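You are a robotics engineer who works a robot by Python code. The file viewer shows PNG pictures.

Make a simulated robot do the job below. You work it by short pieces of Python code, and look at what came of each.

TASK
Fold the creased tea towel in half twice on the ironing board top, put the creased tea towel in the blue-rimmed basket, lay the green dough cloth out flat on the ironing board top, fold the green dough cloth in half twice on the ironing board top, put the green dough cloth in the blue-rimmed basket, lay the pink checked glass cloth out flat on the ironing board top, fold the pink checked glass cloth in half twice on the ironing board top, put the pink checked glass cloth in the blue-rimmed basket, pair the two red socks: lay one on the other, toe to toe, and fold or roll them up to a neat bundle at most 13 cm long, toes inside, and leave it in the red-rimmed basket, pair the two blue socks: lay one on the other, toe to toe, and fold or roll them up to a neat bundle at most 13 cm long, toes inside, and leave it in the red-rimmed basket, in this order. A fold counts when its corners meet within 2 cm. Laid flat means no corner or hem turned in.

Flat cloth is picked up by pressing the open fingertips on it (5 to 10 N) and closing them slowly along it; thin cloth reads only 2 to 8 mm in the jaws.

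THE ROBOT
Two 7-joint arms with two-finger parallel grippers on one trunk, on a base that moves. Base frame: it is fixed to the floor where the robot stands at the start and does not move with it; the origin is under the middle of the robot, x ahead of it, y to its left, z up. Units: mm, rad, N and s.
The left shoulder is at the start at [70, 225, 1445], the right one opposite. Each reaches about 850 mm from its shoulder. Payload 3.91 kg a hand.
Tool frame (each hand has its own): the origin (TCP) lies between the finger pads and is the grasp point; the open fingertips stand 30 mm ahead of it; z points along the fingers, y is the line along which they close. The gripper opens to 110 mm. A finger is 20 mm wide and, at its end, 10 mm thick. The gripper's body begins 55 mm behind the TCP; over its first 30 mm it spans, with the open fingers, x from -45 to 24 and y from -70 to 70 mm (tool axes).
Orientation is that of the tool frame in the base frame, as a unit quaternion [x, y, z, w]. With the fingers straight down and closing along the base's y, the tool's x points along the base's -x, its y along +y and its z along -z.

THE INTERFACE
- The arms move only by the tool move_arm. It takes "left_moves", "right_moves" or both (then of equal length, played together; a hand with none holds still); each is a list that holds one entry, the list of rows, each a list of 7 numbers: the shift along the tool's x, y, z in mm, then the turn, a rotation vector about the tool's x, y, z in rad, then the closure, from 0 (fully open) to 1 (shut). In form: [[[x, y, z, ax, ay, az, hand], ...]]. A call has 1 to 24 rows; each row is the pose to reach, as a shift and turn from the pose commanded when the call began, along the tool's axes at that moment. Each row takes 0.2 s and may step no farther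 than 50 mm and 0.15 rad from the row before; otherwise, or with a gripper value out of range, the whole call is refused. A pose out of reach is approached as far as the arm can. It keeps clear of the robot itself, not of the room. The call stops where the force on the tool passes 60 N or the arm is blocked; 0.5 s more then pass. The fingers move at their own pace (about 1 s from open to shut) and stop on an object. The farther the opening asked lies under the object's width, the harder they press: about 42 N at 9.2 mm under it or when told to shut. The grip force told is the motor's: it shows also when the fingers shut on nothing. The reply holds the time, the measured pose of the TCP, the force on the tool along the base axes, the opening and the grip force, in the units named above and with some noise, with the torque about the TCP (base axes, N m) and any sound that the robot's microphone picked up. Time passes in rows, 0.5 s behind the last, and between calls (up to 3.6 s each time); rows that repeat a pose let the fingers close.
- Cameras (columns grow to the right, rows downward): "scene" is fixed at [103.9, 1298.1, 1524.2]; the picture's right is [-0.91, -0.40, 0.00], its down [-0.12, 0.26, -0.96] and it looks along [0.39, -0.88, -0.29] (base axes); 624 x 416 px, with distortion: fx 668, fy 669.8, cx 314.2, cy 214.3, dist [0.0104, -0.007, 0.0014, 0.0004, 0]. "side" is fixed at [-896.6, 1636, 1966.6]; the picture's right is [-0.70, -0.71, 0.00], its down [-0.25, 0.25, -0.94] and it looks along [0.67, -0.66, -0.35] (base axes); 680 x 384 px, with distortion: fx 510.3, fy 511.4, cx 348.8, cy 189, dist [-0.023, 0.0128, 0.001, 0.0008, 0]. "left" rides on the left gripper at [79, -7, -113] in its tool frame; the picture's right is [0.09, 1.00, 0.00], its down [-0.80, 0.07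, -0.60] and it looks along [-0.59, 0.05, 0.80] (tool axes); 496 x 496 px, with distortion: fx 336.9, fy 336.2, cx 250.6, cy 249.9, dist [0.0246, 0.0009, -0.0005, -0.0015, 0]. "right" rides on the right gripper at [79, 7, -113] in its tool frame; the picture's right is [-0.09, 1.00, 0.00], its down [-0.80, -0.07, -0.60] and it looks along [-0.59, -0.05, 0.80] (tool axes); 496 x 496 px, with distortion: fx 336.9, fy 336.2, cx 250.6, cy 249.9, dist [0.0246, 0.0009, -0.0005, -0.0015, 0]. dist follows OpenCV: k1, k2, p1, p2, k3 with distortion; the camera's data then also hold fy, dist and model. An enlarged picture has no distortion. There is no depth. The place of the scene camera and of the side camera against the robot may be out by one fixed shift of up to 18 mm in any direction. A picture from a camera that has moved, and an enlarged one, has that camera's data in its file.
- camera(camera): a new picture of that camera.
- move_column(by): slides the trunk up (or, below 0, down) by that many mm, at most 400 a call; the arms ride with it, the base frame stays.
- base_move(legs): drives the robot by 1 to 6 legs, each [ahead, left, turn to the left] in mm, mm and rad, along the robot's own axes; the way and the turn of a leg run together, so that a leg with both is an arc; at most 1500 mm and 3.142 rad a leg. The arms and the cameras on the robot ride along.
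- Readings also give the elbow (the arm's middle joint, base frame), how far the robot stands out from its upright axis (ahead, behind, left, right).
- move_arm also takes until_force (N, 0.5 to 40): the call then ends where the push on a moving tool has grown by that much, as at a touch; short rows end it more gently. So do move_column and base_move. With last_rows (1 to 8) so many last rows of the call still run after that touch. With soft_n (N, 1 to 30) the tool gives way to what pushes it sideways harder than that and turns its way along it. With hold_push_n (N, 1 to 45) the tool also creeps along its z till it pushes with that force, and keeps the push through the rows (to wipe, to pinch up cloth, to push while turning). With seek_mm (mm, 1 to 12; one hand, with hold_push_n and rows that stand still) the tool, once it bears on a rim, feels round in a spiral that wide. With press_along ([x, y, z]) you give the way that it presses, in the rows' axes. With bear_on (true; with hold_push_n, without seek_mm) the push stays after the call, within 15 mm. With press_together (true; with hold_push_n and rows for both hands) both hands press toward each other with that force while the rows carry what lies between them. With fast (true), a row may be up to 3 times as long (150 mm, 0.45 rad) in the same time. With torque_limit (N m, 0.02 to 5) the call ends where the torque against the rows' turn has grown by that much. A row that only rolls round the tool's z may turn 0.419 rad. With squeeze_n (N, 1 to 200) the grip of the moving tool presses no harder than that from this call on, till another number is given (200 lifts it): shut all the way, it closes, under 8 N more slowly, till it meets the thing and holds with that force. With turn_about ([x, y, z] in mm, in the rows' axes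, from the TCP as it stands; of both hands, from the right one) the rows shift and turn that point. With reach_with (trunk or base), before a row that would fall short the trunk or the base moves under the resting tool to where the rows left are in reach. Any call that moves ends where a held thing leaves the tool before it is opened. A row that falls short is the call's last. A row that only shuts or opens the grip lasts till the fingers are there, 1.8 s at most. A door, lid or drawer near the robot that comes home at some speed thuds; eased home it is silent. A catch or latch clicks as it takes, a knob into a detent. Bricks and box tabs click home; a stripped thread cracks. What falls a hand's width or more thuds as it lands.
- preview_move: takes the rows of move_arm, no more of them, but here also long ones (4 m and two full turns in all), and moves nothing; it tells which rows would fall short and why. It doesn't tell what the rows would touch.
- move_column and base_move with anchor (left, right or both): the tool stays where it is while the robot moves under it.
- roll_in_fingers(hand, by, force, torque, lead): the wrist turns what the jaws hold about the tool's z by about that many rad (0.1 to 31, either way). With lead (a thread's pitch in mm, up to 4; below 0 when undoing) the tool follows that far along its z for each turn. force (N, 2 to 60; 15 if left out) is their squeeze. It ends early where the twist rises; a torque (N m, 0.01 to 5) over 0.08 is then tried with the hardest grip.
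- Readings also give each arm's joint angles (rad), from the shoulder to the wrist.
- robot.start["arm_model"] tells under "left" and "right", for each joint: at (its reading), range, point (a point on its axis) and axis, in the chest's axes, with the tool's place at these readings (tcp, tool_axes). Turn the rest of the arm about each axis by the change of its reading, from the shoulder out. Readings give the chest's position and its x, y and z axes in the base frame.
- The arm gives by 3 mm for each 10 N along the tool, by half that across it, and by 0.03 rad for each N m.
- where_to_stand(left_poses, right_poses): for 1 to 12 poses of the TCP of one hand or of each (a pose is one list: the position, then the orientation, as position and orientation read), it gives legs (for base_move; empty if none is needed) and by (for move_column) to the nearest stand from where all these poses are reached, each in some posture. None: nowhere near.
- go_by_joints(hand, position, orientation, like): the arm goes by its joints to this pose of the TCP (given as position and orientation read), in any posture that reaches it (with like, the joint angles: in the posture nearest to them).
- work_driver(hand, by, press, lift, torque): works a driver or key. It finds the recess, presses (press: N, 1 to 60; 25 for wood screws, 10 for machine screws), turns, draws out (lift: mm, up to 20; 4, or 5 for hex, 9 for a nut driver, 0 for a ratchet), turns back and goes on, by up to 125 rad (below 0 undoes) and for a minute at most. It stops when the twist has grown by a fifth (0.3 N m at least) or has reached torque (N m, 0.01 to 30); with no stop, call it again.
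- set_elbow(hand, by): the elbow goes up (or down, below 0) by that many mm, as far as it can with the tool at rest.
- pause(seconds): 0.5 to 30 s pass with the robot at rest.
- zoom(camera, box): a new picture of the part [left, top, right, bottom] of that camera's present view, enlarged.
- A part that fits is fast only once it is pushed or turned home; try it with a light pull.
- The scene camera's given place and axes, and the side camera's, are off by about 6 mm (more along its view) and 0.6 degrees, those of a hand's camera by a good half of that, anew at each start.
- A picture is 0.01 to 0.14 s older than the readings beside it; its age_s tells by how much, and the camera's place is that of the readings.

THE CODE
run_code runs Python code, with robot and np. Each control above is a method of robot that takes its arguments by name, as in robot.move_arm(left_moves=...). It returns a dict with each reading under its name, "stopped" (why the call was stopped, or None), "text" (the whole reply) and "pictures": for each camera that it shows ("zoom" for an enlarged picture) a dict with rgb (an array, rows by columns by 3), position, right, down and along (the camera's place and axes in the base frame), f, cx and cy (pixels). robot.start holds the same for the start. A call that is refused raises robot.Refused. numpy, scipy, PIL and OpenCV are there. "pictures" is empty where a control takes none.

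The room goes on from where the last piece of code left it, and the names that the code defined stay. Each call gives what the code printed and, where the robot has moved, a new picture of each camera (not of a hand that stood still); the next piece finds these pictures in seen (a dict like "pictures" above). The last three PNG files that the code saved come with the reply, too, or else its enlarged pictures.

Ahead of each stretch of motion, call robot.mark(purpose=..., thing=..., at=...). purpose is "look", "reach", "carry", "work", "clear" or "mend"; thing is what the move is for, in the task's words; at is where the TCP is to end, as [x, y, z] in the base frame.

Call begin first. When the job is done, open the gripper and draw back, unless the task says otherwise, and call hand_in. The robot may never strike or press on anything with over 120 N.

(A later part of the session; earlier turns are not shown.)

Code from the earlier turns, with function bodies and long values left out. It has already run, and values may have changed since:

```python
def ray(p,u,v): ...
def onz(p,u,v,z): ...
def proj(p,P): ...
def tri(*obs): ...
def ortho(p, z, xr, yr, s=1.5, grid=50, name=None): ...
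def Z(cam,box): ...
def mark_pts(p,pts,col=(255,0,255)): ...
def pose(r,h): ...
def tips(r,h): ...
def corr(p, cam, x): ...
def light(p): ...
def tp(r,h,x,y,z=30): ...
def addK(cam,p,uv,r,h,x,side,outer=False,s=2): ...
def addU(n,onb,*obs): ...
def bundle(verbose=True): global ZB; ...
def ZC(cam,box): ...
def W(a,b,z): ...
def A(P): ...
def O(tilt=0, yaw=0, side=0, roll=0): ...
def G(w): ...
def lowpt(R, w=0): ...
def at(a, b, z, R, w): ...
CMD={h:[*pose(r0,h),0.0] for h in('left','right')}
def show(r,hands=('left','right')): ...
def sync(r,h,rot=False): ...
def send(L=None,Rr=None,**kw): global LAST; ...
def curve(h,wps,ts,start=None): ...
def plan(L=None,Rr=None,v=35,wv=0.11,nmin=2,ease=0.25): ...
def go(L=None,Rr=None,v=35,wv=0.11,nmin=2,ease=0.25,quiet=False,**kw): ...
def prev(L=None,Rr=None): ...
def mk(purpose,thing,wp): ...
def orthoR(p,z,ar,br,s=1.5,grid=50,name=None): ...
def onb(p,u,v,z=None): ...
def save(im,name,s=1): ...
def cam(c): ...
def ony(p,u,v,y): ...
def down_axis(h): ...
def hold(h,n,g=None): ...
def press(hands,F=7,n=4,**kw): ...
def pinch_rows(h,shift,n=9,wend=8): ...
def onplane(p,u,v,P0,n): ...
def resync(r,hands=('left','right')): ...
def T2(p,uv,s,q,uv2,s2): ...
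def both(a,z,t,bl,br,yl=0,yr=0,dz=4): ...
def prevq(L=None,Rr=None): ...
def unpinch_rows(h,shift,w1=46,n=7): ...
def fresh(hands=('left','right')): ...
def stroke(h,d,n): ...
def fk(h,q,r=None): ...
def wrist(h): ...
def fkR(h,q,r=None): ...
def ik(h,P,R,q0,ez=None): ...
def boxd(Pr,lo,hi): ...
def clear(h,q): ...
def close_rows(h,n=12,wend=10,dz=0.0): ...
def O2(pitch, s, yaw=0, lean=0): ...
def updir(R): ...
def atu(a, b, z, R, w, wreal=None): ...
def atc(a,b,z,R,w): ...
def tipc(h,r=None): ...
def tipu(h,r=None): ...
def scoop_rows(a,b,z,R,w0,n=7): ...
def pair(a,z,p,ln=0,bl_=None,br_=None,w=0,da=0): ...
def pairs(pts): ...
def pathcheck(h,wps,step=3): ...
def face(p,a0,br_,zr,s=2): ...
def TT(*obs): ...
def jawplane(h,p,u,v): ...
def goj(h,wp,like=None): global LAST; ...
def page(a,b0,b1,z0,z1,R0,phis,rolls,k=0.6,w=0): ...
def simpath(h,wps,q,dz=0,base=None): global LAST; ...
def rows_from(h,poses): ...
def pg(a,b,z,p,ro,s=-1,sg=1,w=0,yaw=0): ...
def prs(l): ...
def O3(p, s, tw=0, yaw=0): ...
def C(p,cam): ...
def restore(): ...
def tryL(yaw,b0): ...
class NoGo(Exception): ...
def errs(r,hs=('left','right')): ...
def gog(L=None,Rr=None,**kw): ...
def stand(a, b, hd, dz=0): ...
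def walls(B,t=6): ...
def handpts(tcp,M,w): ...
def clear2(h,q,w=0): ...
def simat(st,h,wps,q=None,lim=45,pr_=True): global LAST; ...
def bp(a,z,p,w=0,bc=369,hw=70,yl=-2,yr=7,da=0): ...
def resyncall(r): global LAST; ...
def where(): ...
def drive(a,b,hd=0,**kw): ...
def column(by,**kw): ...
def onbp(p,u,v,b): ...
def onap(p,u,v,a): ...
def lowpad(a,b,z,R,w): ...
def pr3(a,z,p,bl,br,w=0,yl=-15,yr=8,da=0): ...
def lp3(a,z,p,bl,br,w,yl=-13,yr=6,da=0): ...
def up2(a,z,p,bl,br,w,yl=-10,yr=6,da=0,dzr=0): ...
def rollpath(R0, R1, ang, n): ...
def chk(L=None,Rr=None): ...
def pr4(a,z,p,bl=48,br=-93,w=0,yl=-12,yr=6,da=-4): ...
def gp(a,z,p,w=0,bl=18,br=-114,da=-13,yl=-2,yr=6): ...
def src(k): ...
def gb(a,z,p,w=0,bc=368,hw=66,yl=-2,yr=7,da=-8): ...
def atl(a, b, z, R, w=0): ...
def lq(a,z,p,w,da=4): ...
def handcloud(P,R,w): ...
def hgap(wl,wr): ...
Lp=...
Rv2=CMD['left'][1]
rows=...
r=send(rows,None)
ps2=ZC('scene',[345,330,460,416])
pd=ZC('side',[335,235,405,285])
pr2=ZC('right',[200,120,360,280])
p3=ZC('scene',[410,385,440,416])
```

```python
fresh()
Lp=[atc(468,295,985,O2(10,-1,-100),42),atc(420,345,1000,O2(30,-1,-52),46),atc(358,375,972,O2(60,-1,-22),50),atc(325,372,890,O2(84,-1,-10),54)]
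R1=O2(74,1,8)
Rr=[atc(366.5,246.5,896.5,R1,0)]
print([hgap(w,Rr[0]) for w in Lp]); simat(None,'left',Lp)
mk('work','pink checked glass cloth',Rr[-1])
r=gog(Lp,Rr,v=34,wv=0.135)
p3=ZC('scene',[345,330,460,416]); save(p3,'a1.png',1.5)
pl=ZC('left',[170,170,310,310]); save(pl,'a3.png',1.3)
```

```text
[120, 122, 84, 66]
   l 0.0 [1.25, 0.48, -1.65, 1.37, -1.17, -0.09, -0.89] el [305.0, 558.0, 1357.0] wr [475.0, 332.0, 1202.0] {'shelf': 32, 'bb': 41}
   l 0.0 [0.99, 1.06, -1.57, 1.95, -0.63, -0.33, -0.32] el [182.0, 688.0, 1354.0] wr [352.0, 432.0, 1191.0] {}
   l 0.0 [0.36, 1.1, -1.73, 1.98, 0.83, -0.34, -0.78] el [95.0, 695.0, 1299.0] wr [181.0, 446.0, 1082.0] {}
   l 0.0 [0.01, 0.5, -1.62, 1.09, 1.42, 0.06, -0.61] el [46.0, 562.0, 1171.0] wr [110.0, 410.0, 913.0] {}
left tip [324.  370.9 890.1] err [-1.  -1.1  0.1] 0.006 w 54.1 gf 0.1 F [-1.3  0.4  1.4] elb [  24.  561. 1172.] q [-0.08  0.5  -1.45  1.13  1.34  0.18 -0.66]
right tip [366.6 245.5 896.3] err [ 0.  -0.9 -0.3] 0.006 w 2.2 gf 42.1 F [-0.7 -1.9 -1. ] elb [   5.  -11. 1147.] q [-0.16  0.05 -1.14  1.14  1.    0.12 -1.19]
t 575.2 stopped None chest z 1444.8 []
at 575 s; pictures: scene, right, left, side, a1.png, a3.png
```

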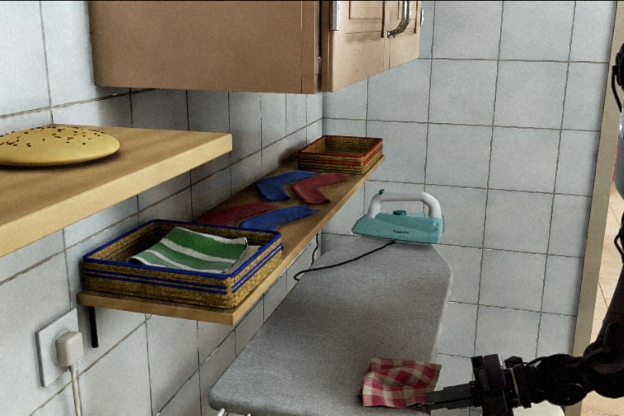

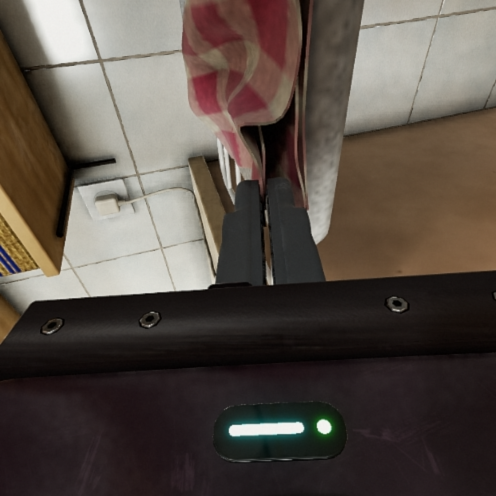

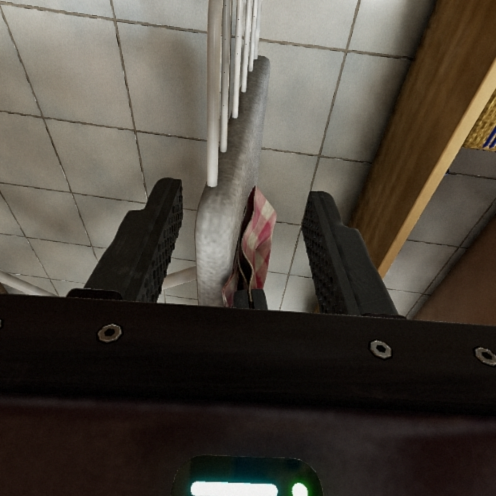

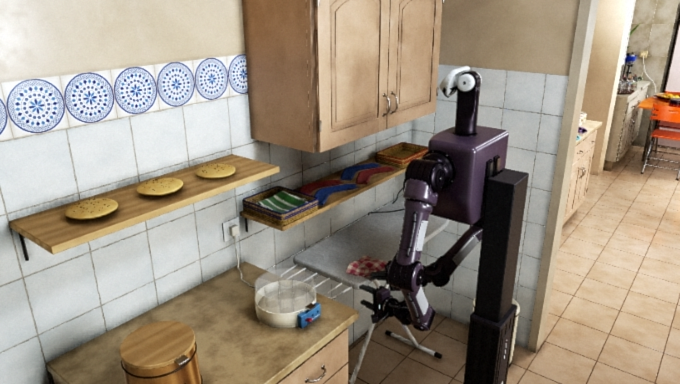

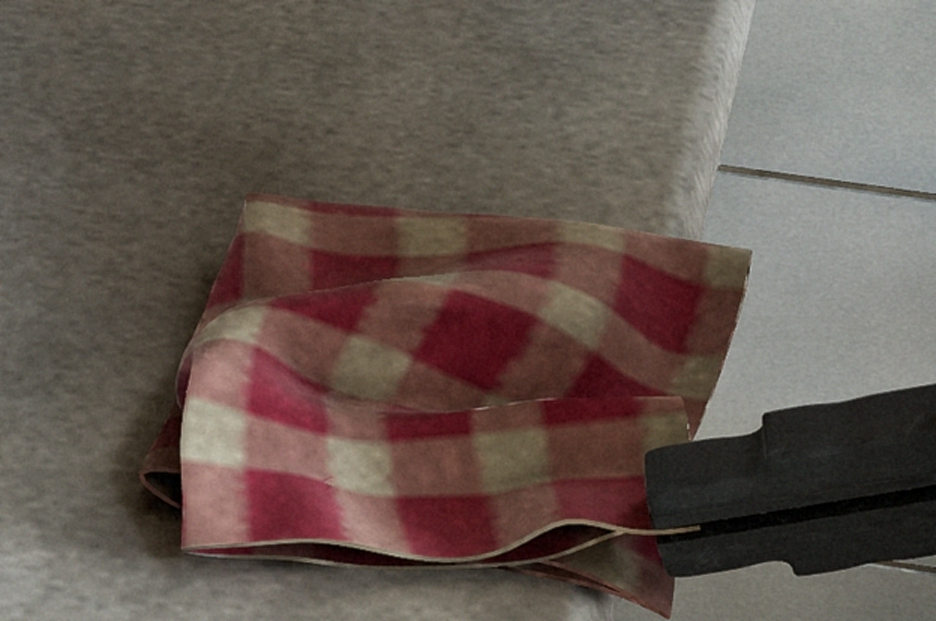

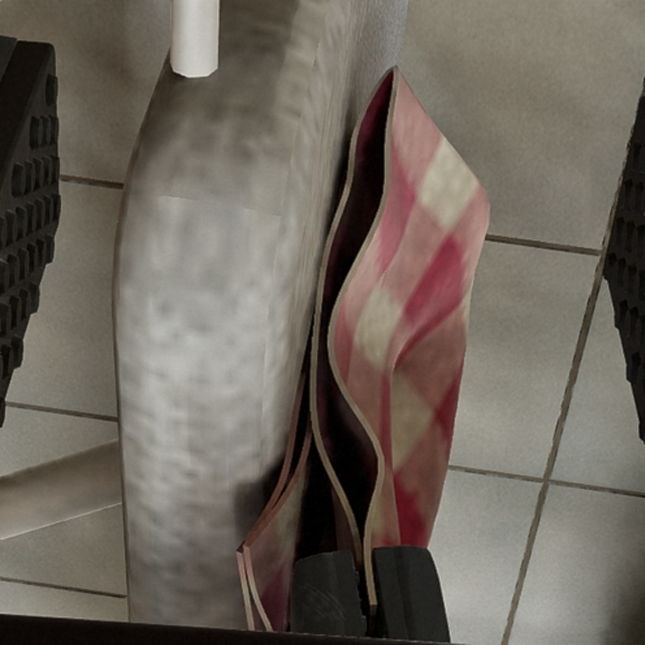

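```python
pr2=ZC('right',[160,0,380,220]); save(pr2,'a1.png',1.7)
p4=ZC('scene',[415,355,455,405]); save(p4,'a2.png',1.7)
```

```text
at 575 s; pictures: a1.png, a2.png
```

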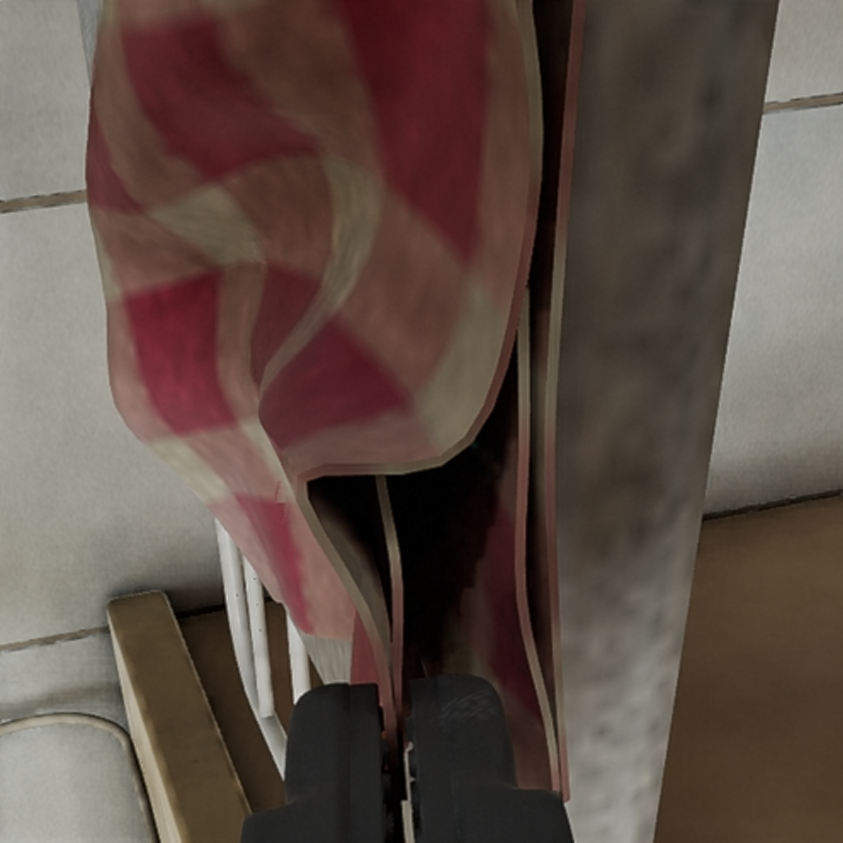

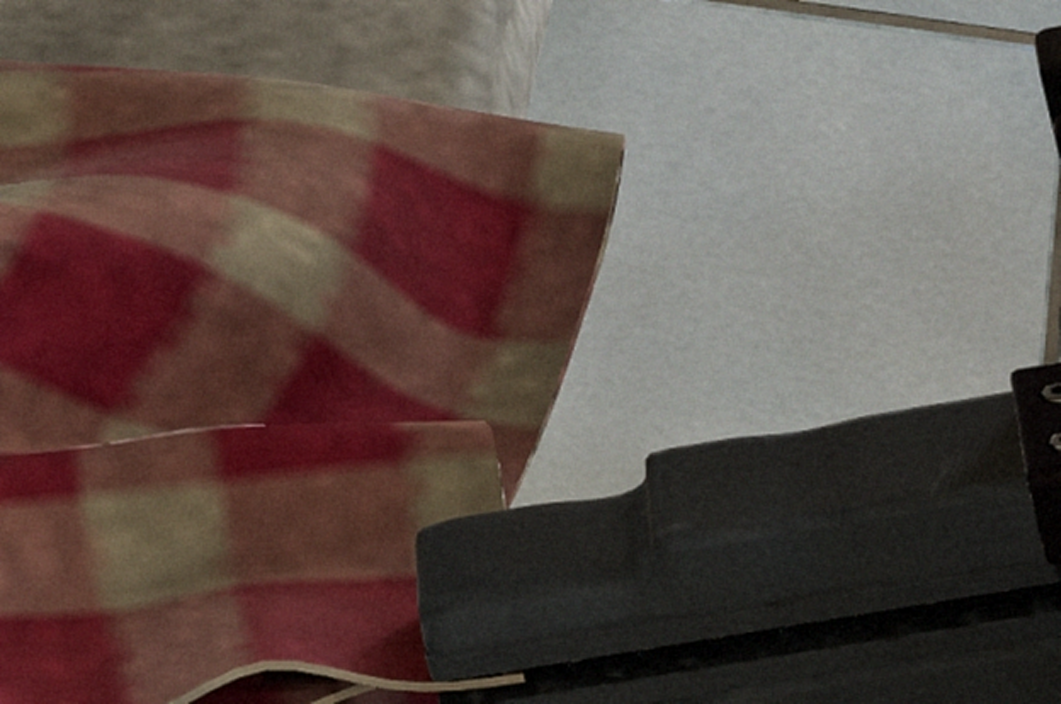

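```python
fresh(['right'])
rows=[atc(366.5,244,893,R1,0),lowpad(366.5,244,892.5,R1,8),lowpad(366.5,244,892.5,R1,14),lowpad(366.5,244,892.5,R1,14),lowpad(362,243,892.5,R1,14),lowpad(355,241,893,R1,14),lowpad(346,239,894,R1,14),lowpad(335,234,895,R1,14),lowpad(324,220,896,R1,16)]
mk('clear','pink checked glass cloth',rows[-1])
chk(None,rows); r=send(None,rows); show(r,['right'])
p3=ZC('scene',[345,330,460,416]); save(p3,'a1.png',1.5)
pd=ZC('side',[355,255,395,285]); save(pd,'a2.png',1.4)
pl=ZC('left',[190,230,290,330]); save(pl,'a3.png',1.3)
```

```text
right tip [327.1 220.7 903.6] err [ 0.9  0.5 -0.2] 0.007 w 14.3 gf 0.1 F [-1.8 -1.2 -1.4] elb [ -16.  -43. 1151.] q [-0.23  0.16 -1.19  1.28  1.07  0.12 -1.19]
t 577.9 stopped None chest z 1443.9 []
at 578 s; pictures: scene, right, side, a1.png, a2.png, a3.png
```

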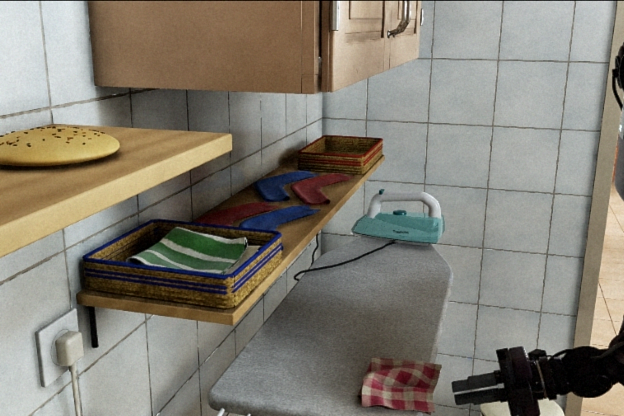

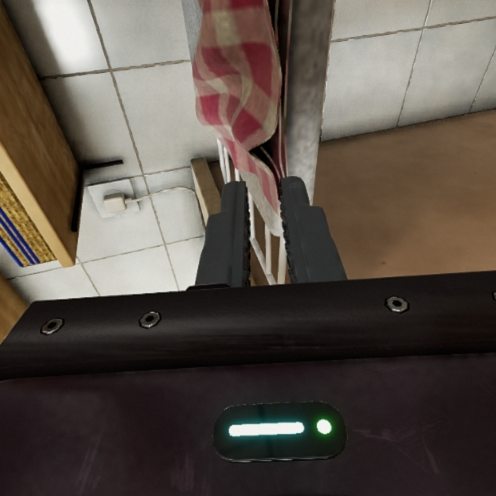

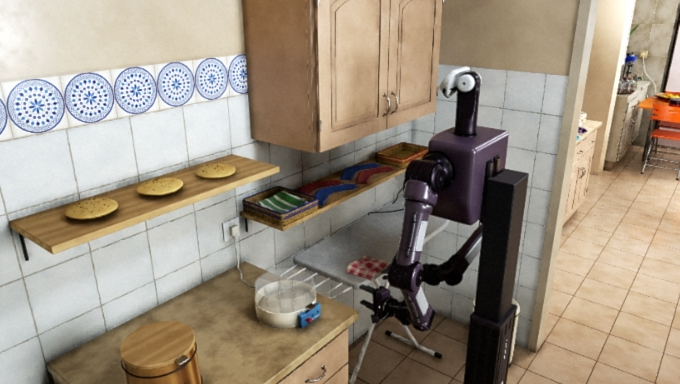

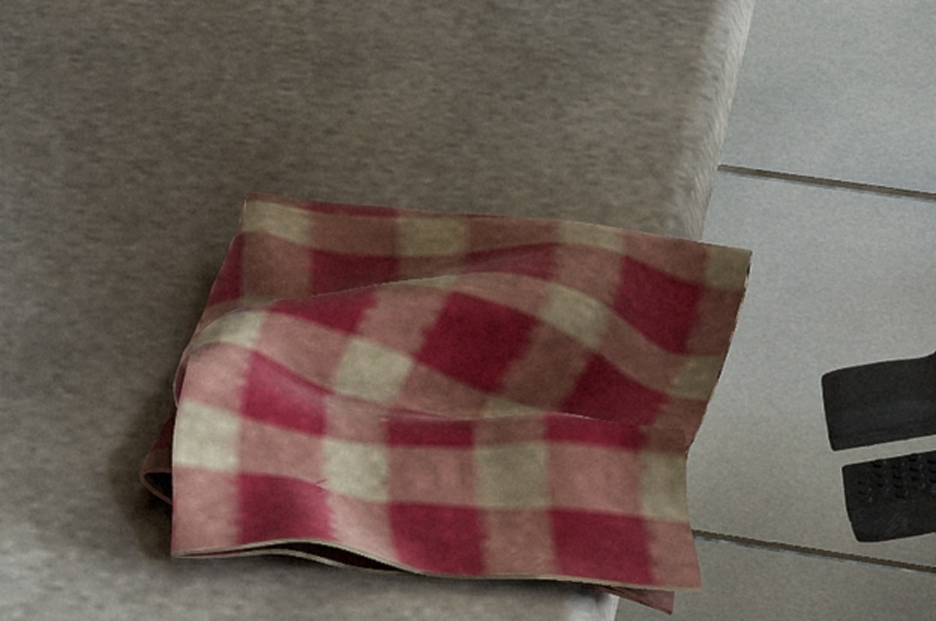

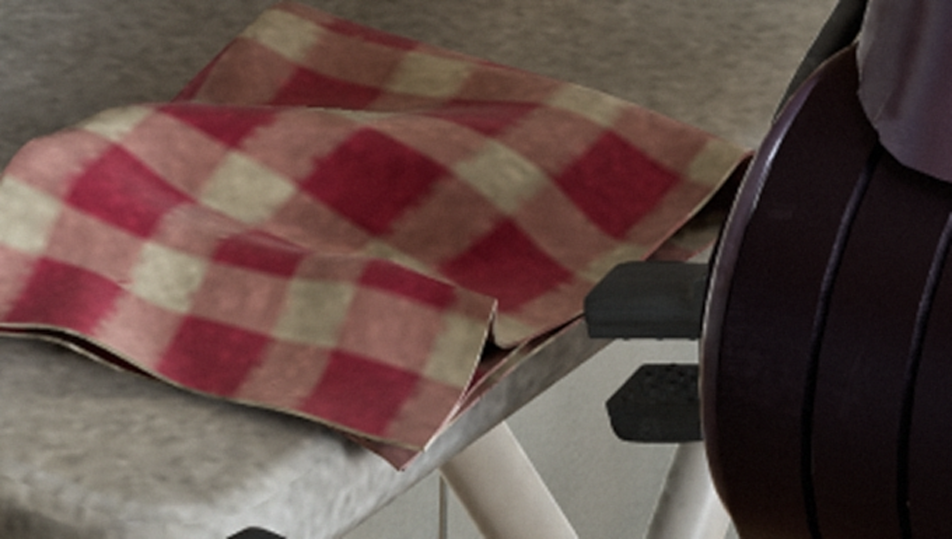

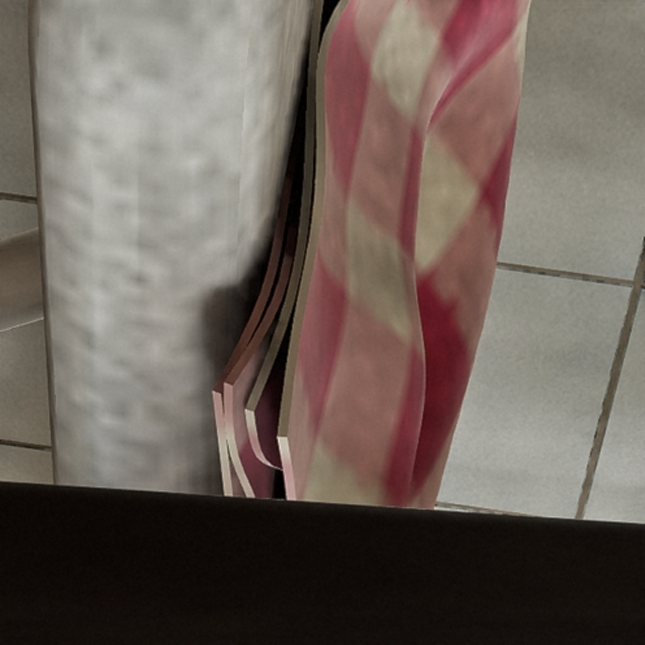

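```python
p4=ZC('scene',[418,396,442,416]); save(p4,'a1.png',1.3)
print('top',TT((p3,702/1.5,590/1.5),(pd,421/1.4,450/1.4),(pl,283/1.3,437/1.3)))
print('bottom',TT((p3,672/1.5,613/1.5),(pd,402/1.4,470/1.4),(pl,218/1.3,391/1.3)))
print([onbp(pl,u/1.3,v/1.3,257) for u,v in((283,437),(249,409),(229,384),(218,391))])
print('P',TT((p3,751/1.5,251/1.5),(pd,752/1.4,152/1.4)))
print('Q',TT((p3,246/1.5,193/1.5),(pd,283/1.4,3/1.4)), 'F',onb(p3,172/1.5,556/1.5,886))
```

```text
top (array([351.9, 259.3, 886.6]), [0.4, 0.3, 0.4])
bottom (array([358.6, 256.9, 877.7]), [0.4, 0.3, 0.3])
[array([353.2, 257. , 886.8]), array([356.5, 257. , 882.2]), array([359.7, 257. , 879.2]), array([358.5, 257. , 878.1])]
P (array([355. , 117.7, 898.4]), [0.1, 0.1])
Q (array([486.7, 123.2, 897.7]), [0.3, 0.3]) F [473.7 279.3 886. ]
at 578 s; pictures: a1.png
```

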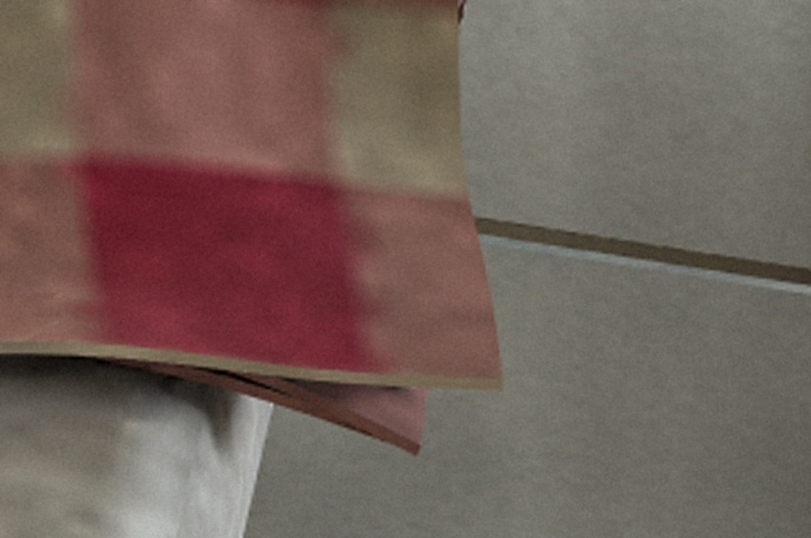

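```python
fresh()
RL2=O2(84,-1,-10); RR2=O2(84,1,8)
L=[atc(326,335,886,RL2,54),atc(330,272,880,RL2,54),atc(346,251,879,RL2,54),lowpad(366,249,853,RL2,54)]
Rr=[atc(322,180,898,O2(78,1,8),36),atc(328,142,886,RR2,52),atc(346,137,884,RR2,52),lowpad(366,137,858,RR2,52)]
print([hgap(a_,b_) for a_,b_ in zip(L,Rr)])
mk('reach','pink checked glass cloth',L[-1])
r=gog(L,Rr,v=22)
pr=ZC('right',[170,100,370,300]); save(pr,'a2.png',1.3)
pl=ZC('left',[140,100,340,300]); save(pl,'a3.png',1.3)
```

```text
[90, 66, 50, 47]
left tip [369.5 249.4 879.6] err [ 0.8  0.9 -0.3] 0.002 w 54.1 gf 0.1 F [-1.   0.9  1.6] elb [  30.  462. 1145.] q [-0.07  0.15 -1.25  0.93  1.16  0.28 -0.85]
right tip [368.4 136.6 884.1] err [-0.3 -0.9  0.3] 0.004 w 52.1 gf 0.2 F [-1.6 -0.7 -1.4] elb [   5.  -62. 1150.] q [-0.17  0.22 -1.09  1.07  1.06  0.36 -0.94]
t 580.9 stopped None chest z 1444.2 []
at 581 s; pictures: scene, right, left, side, a2.png, a3.png
```

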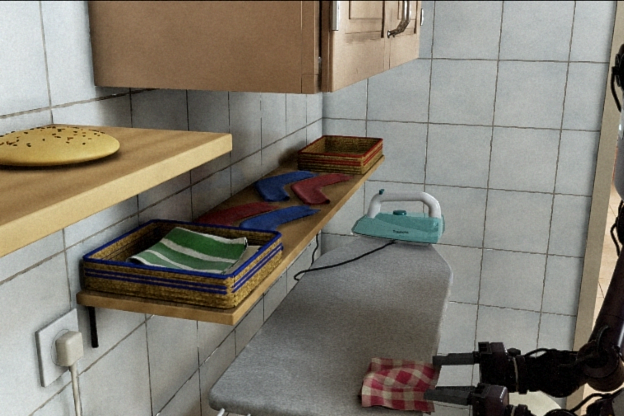

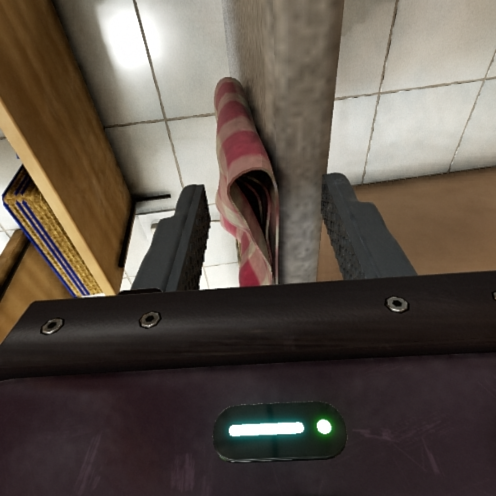

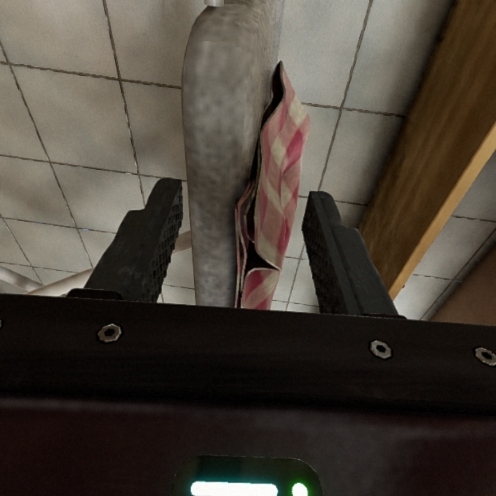

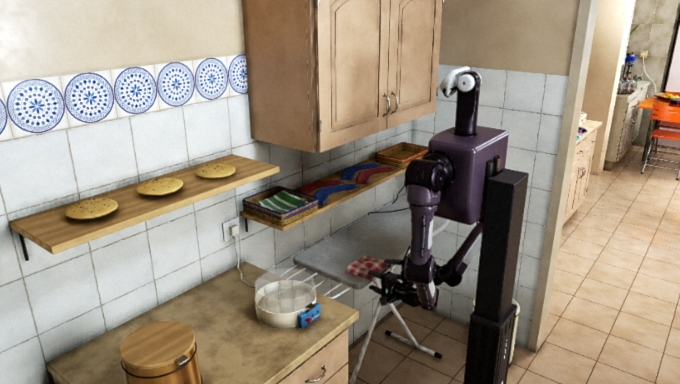

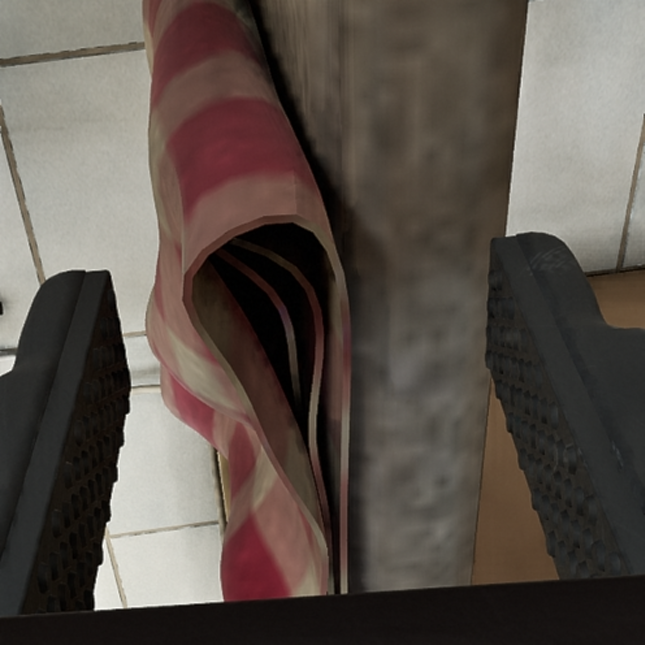

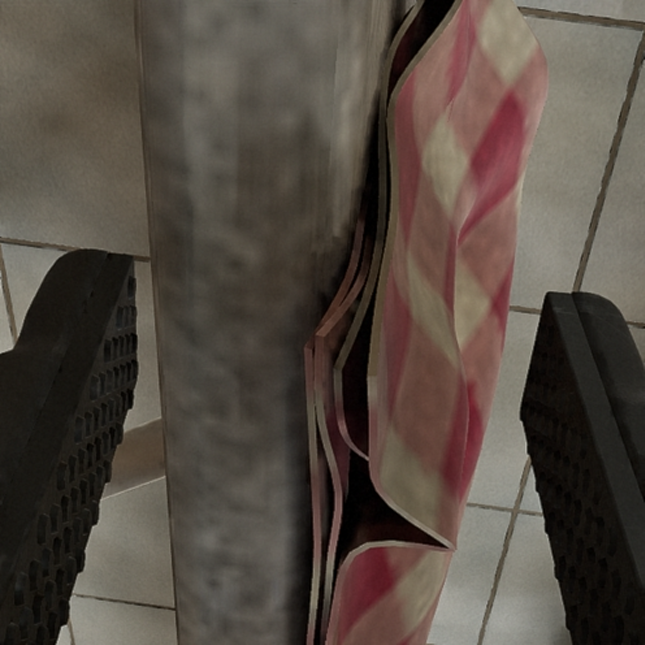

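```python
print([onbp(pr,u/1.3,v/1.3,112) for u,v in((285,218),(215,252),(235,238),(320,320))])
fresh()
L=[lowpad(a,249,z,RL2,w) for a,z,w in((366.5,860,46),(367.5,869,36),(368,876,26),(368.3,881,14),(368.3,882,0),(368.3,882,0),(368.3,882,0))]
Rr=[lowpad(a,140,z,RR2,w) for a,z,w in((367,863,46),(368,871,38),(368.5,877,30),(369,880.5,22),(369,881,14),(369,881,7),(369,881,7))]
chk(L,Rr); r=send(L,Rr); show(r)
pr=ZC('right',[190,110,350,270]); save(pr,'a2.png',1.3)
p3=ZC('scene',[400,345,460,416]); save(p3,'a1.png',1.5)
```

```text
[array([357.1, 112. , 887.6]), array([351.4, 112. , 896.8]), array([354. , 112. , 894.2]), array([335.1, 112. , 886.6])]
left tip [368.2 248.8 883. ] err [-0.1 -0.2  1. ] 0.003 w 3.5 gf 41.8 F [-1.4  0.7  2.2] elb [  28.  466. 1146.] q [-0.08  0.16 -1.26  0.96  1.16  0.27 -0.87]
right tip [369.2 141.3 884.5] err [-0.2  1.2  0.1] 0.004 w 6.6 gf 0.0 F [-1.4 -1.5 -1.1] elb [   6.  -58. 1150.] q [-0.16  0.21 -1.09  1.06  1.06  0.36 -0.95]
t 582.5 stopped None chest z 1444.2 []
at 583 s; pictures: scene, right, left, side, a2.png, a1.png
```

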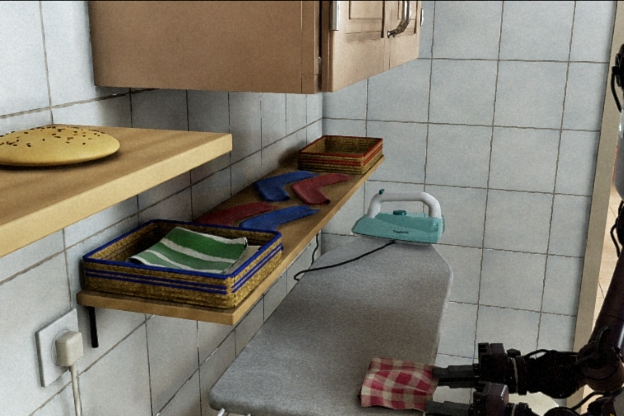

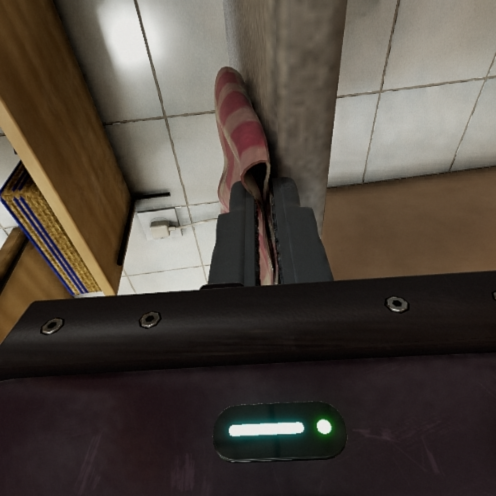

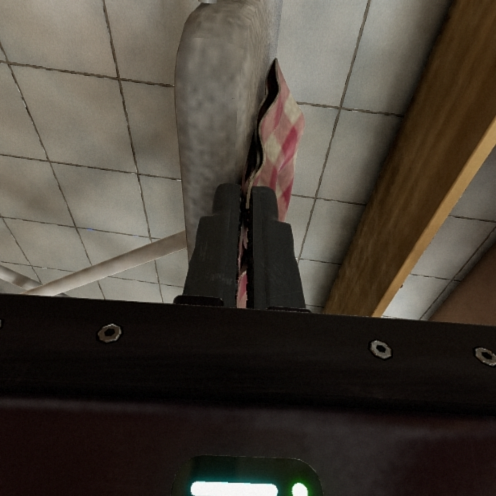

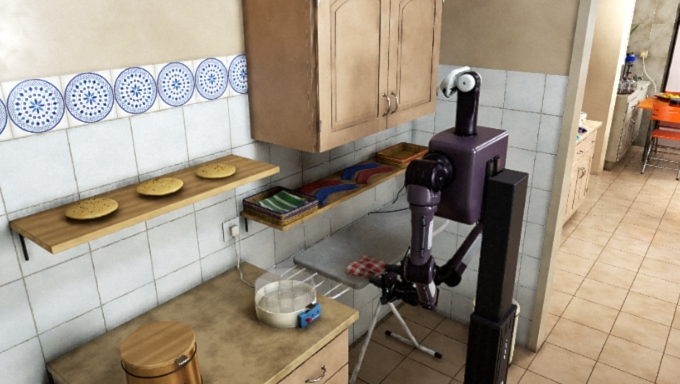

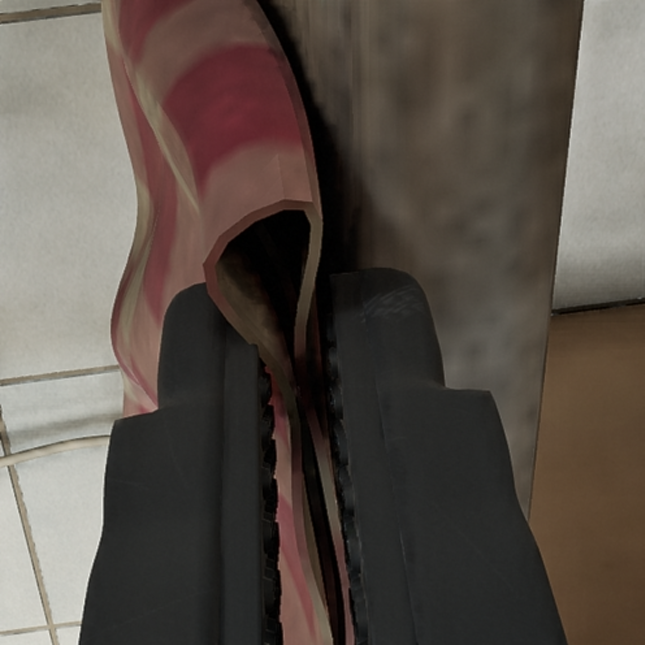

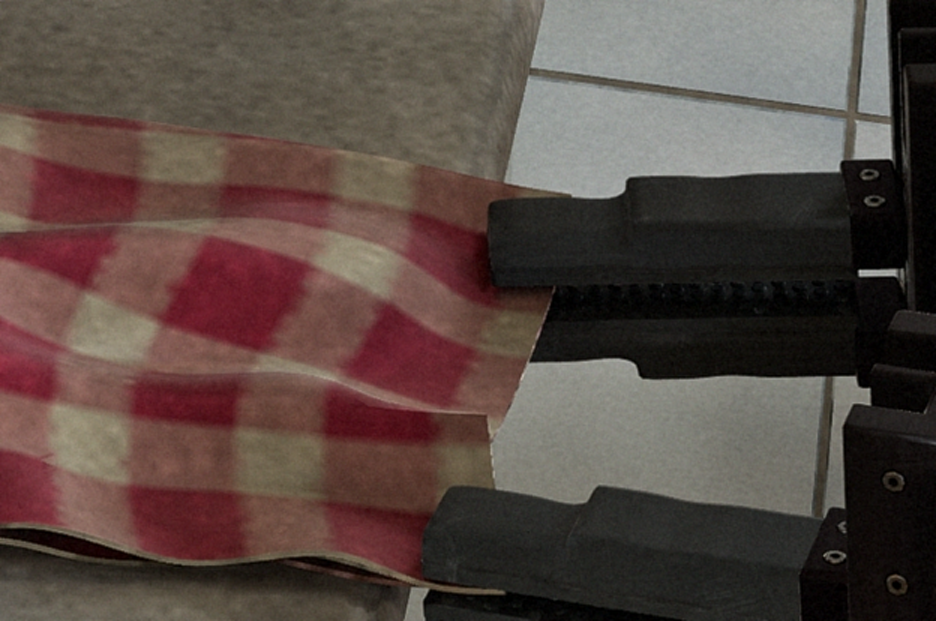

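```python
Rr=[lowpad(369,b,881,RR2,7) for b in(135,129,123,118,114)]
mk('work','pink checked glass cloth',Rr[-1])
r=send(None,Rr); show(r)
pr=ZC('right',[190,110,350,270]); save(pr,'a2.png',1.3)
p3=ZC('scene',[350,335,460,416]); save(p3,'a1.png',1.5)
pl=ZC('left',[170,40,400,310]); save(pl,'a3.png',1.3)
```

```text
left tip [368.2 248.4 883. ] err [-0.1 -0.6  1. ] 0.003 w 3.5 gf 41.8 F [-1.2  0.5  2.4] elb [  28.  466. 1146.] q [-0.08  0.16 -1.26  0.96  1.16  0.27 -0.87]
right tip [369.2 113.9 884.5] err [-0.1 -0.2  0.1] 0.007 w 6.6 gf 0.1 F [-0.9 -0.1 -2.3] elb [   3.  -78. 1154.] q [-0.18  0.27 -1.08  1.1   1.05  0.36 -0.92]
t 583.9 stopped None chest z 1444.2 []
at 584 s; pictures: scene, right, side, a2.png, a1.png, a3.png
```

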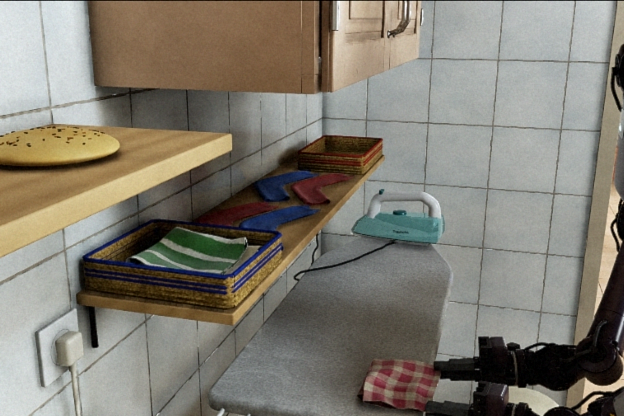

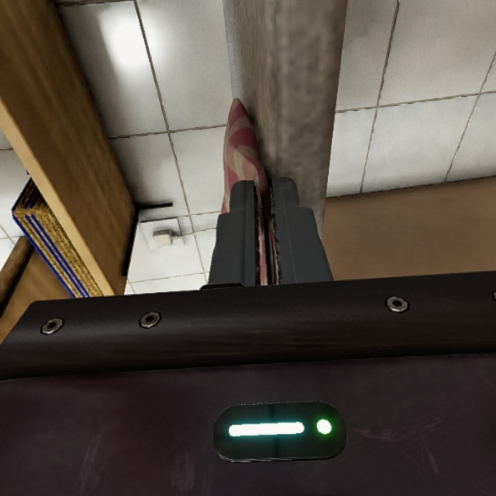

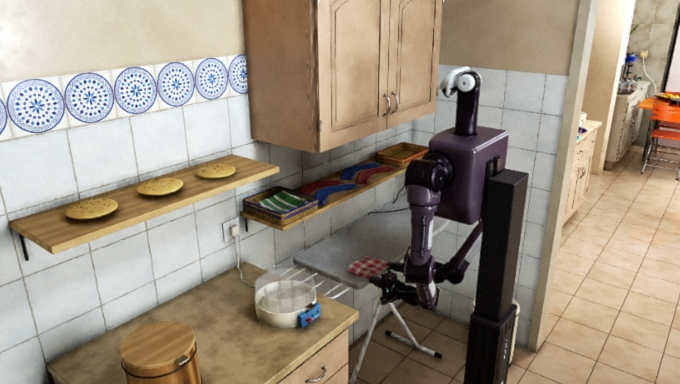

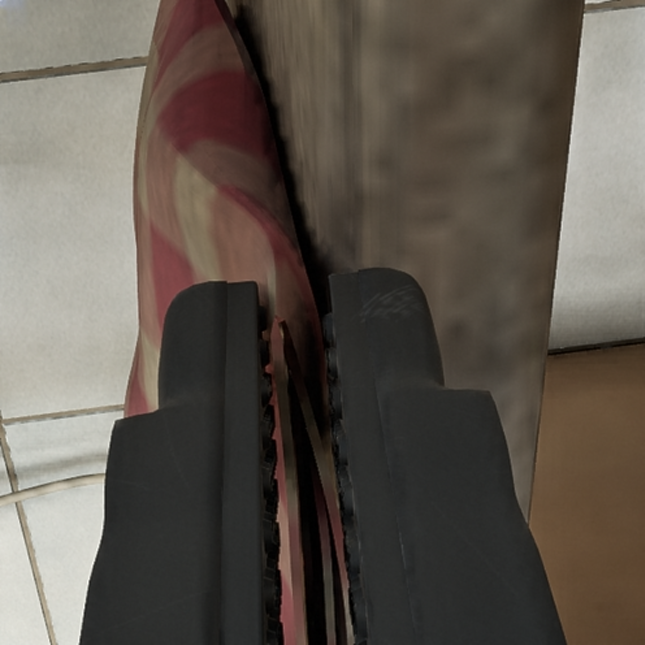

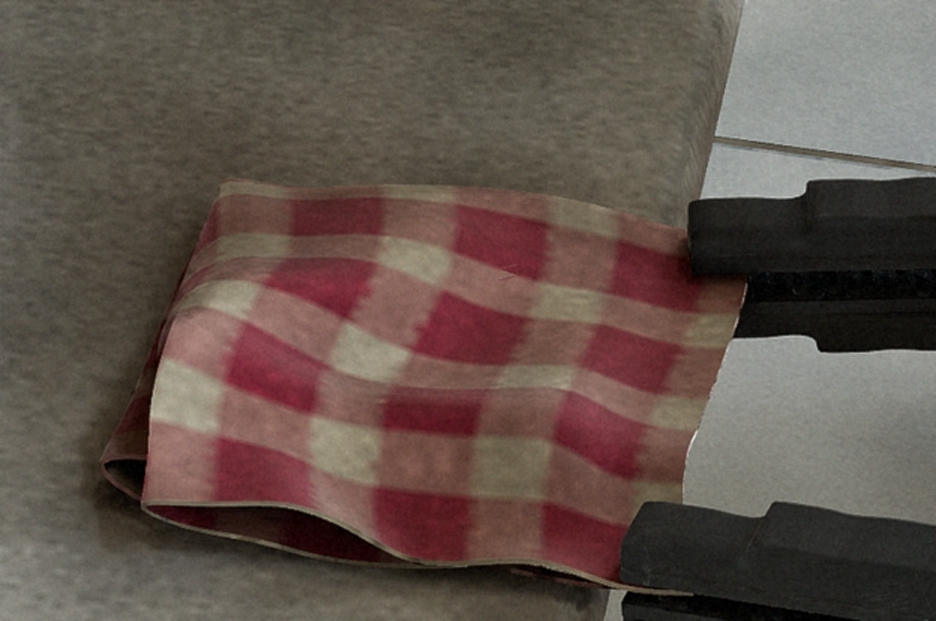

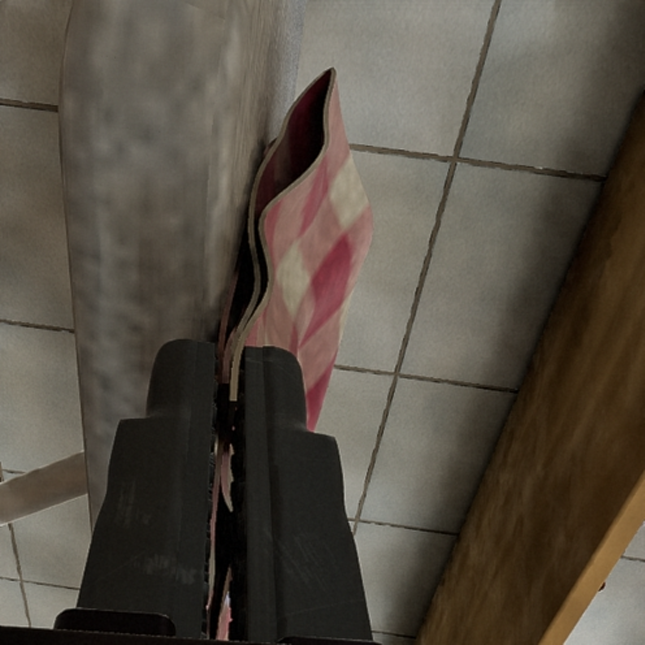

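```python
print(onb(pr,281/1.3,320/1.3,886))
Rr=[lowpad(369.5,115,881.5,RR2,w) for w in(0,0,0)]
r=send(None,Rr); show(r)
pr=ZC('right',[215,150,315,290]); save(pr,'a2.png',1.3)
```

```text
[377.7 113.3 886. ]
left tip [368.2 248.4 883. ] err [-0.1 -0.6  1. ] 0.003 w 3.5 gf 42.3 F [-1.2  0.5  2.4] elb [  28.  466. 1146.] q [-0.08  0.16 -1.26  0.96  1.16  0.27 -0.87]
right tip [370.  115.2 881.9] err [0.5 0.2 0.5] 0.004 w 2.9 gf 41.6 F [-1.4 -1.  -0.9] elb [   4.  -74. 1153.] q [-0.17  0.26 -1.07  1.08  1.05  0.36 -0.92]
t 584.6 stopped None chest z 1444.2 []
at 585 s; pictures: scene, right, side, a2.png
```

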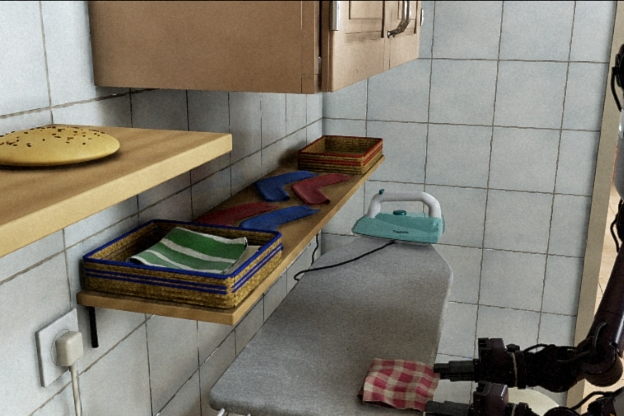

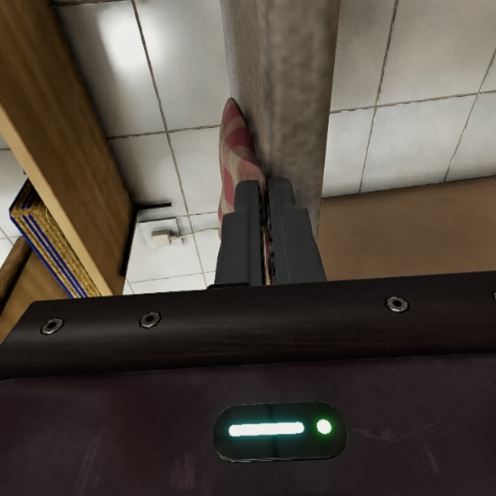

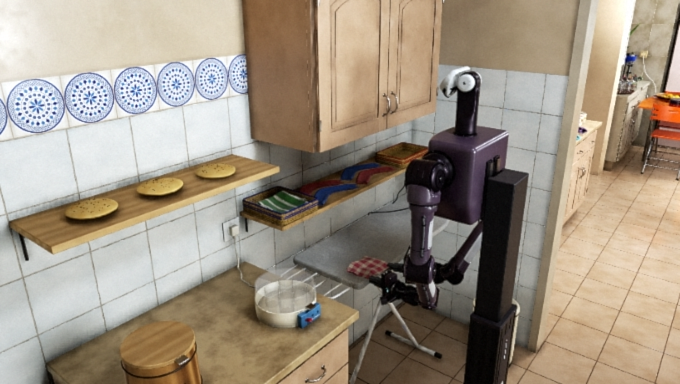

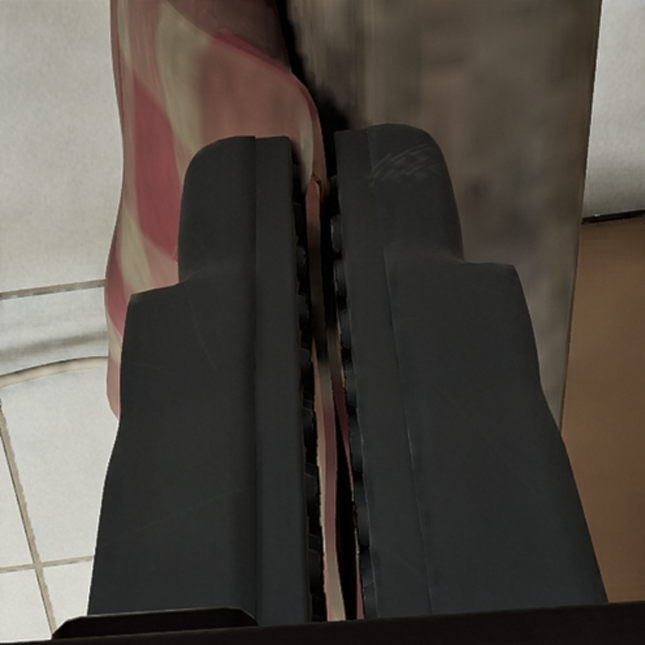

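```python
L=[lowpad(a,248.5,883,RL2,0) for a in(364,358,354)]
Rr=[lowpad(a,115,882.5,RR2,0) for a in(365,359,354)]
chk(L,Rr); r=send(L,Rr)
rows=[lowpad(354,115,882,RR2,w) for w in (12,22,22)]+[lowpad(360,116,879,RR2,24),lowpad(366,117,879,RR2,24),lowpad(366,117,881.5,RR2,22)]
r=send(None,rows); show(r)
pr=ZC('right',[190,110,350,270]); save(pr,'a2.png',1.3)
p3=ZC('scene',[400,345,460,416]); save(p3,'a1.png',1.5)
```

```text
left tip [353.9 248.2 883.7] err [-0.1 -0.3  0.8] 0.003 w 3.5 gf 42.1 F [ 0.9 -0.3  0.6] elb [  21.  468. 1146.] q [-0.1   0.17 -1.27  0.98  1.18  0.28 -0.88]
right tip [367.4 117.7 892.4] err [0.2 0.5 0. ] 0.002 w 21.1 gf 0.1 F [-1.6 -1.  -0.3] elb [   0.  -82. 1155.] q [-0.19  0.29 -1.08  1.15  1.06  0.35 -0.94]
t 587.4 stopped None chest z 1444.2 []
at 587 s; pictures: scene, right, left, side, a2.png, a1.png
```

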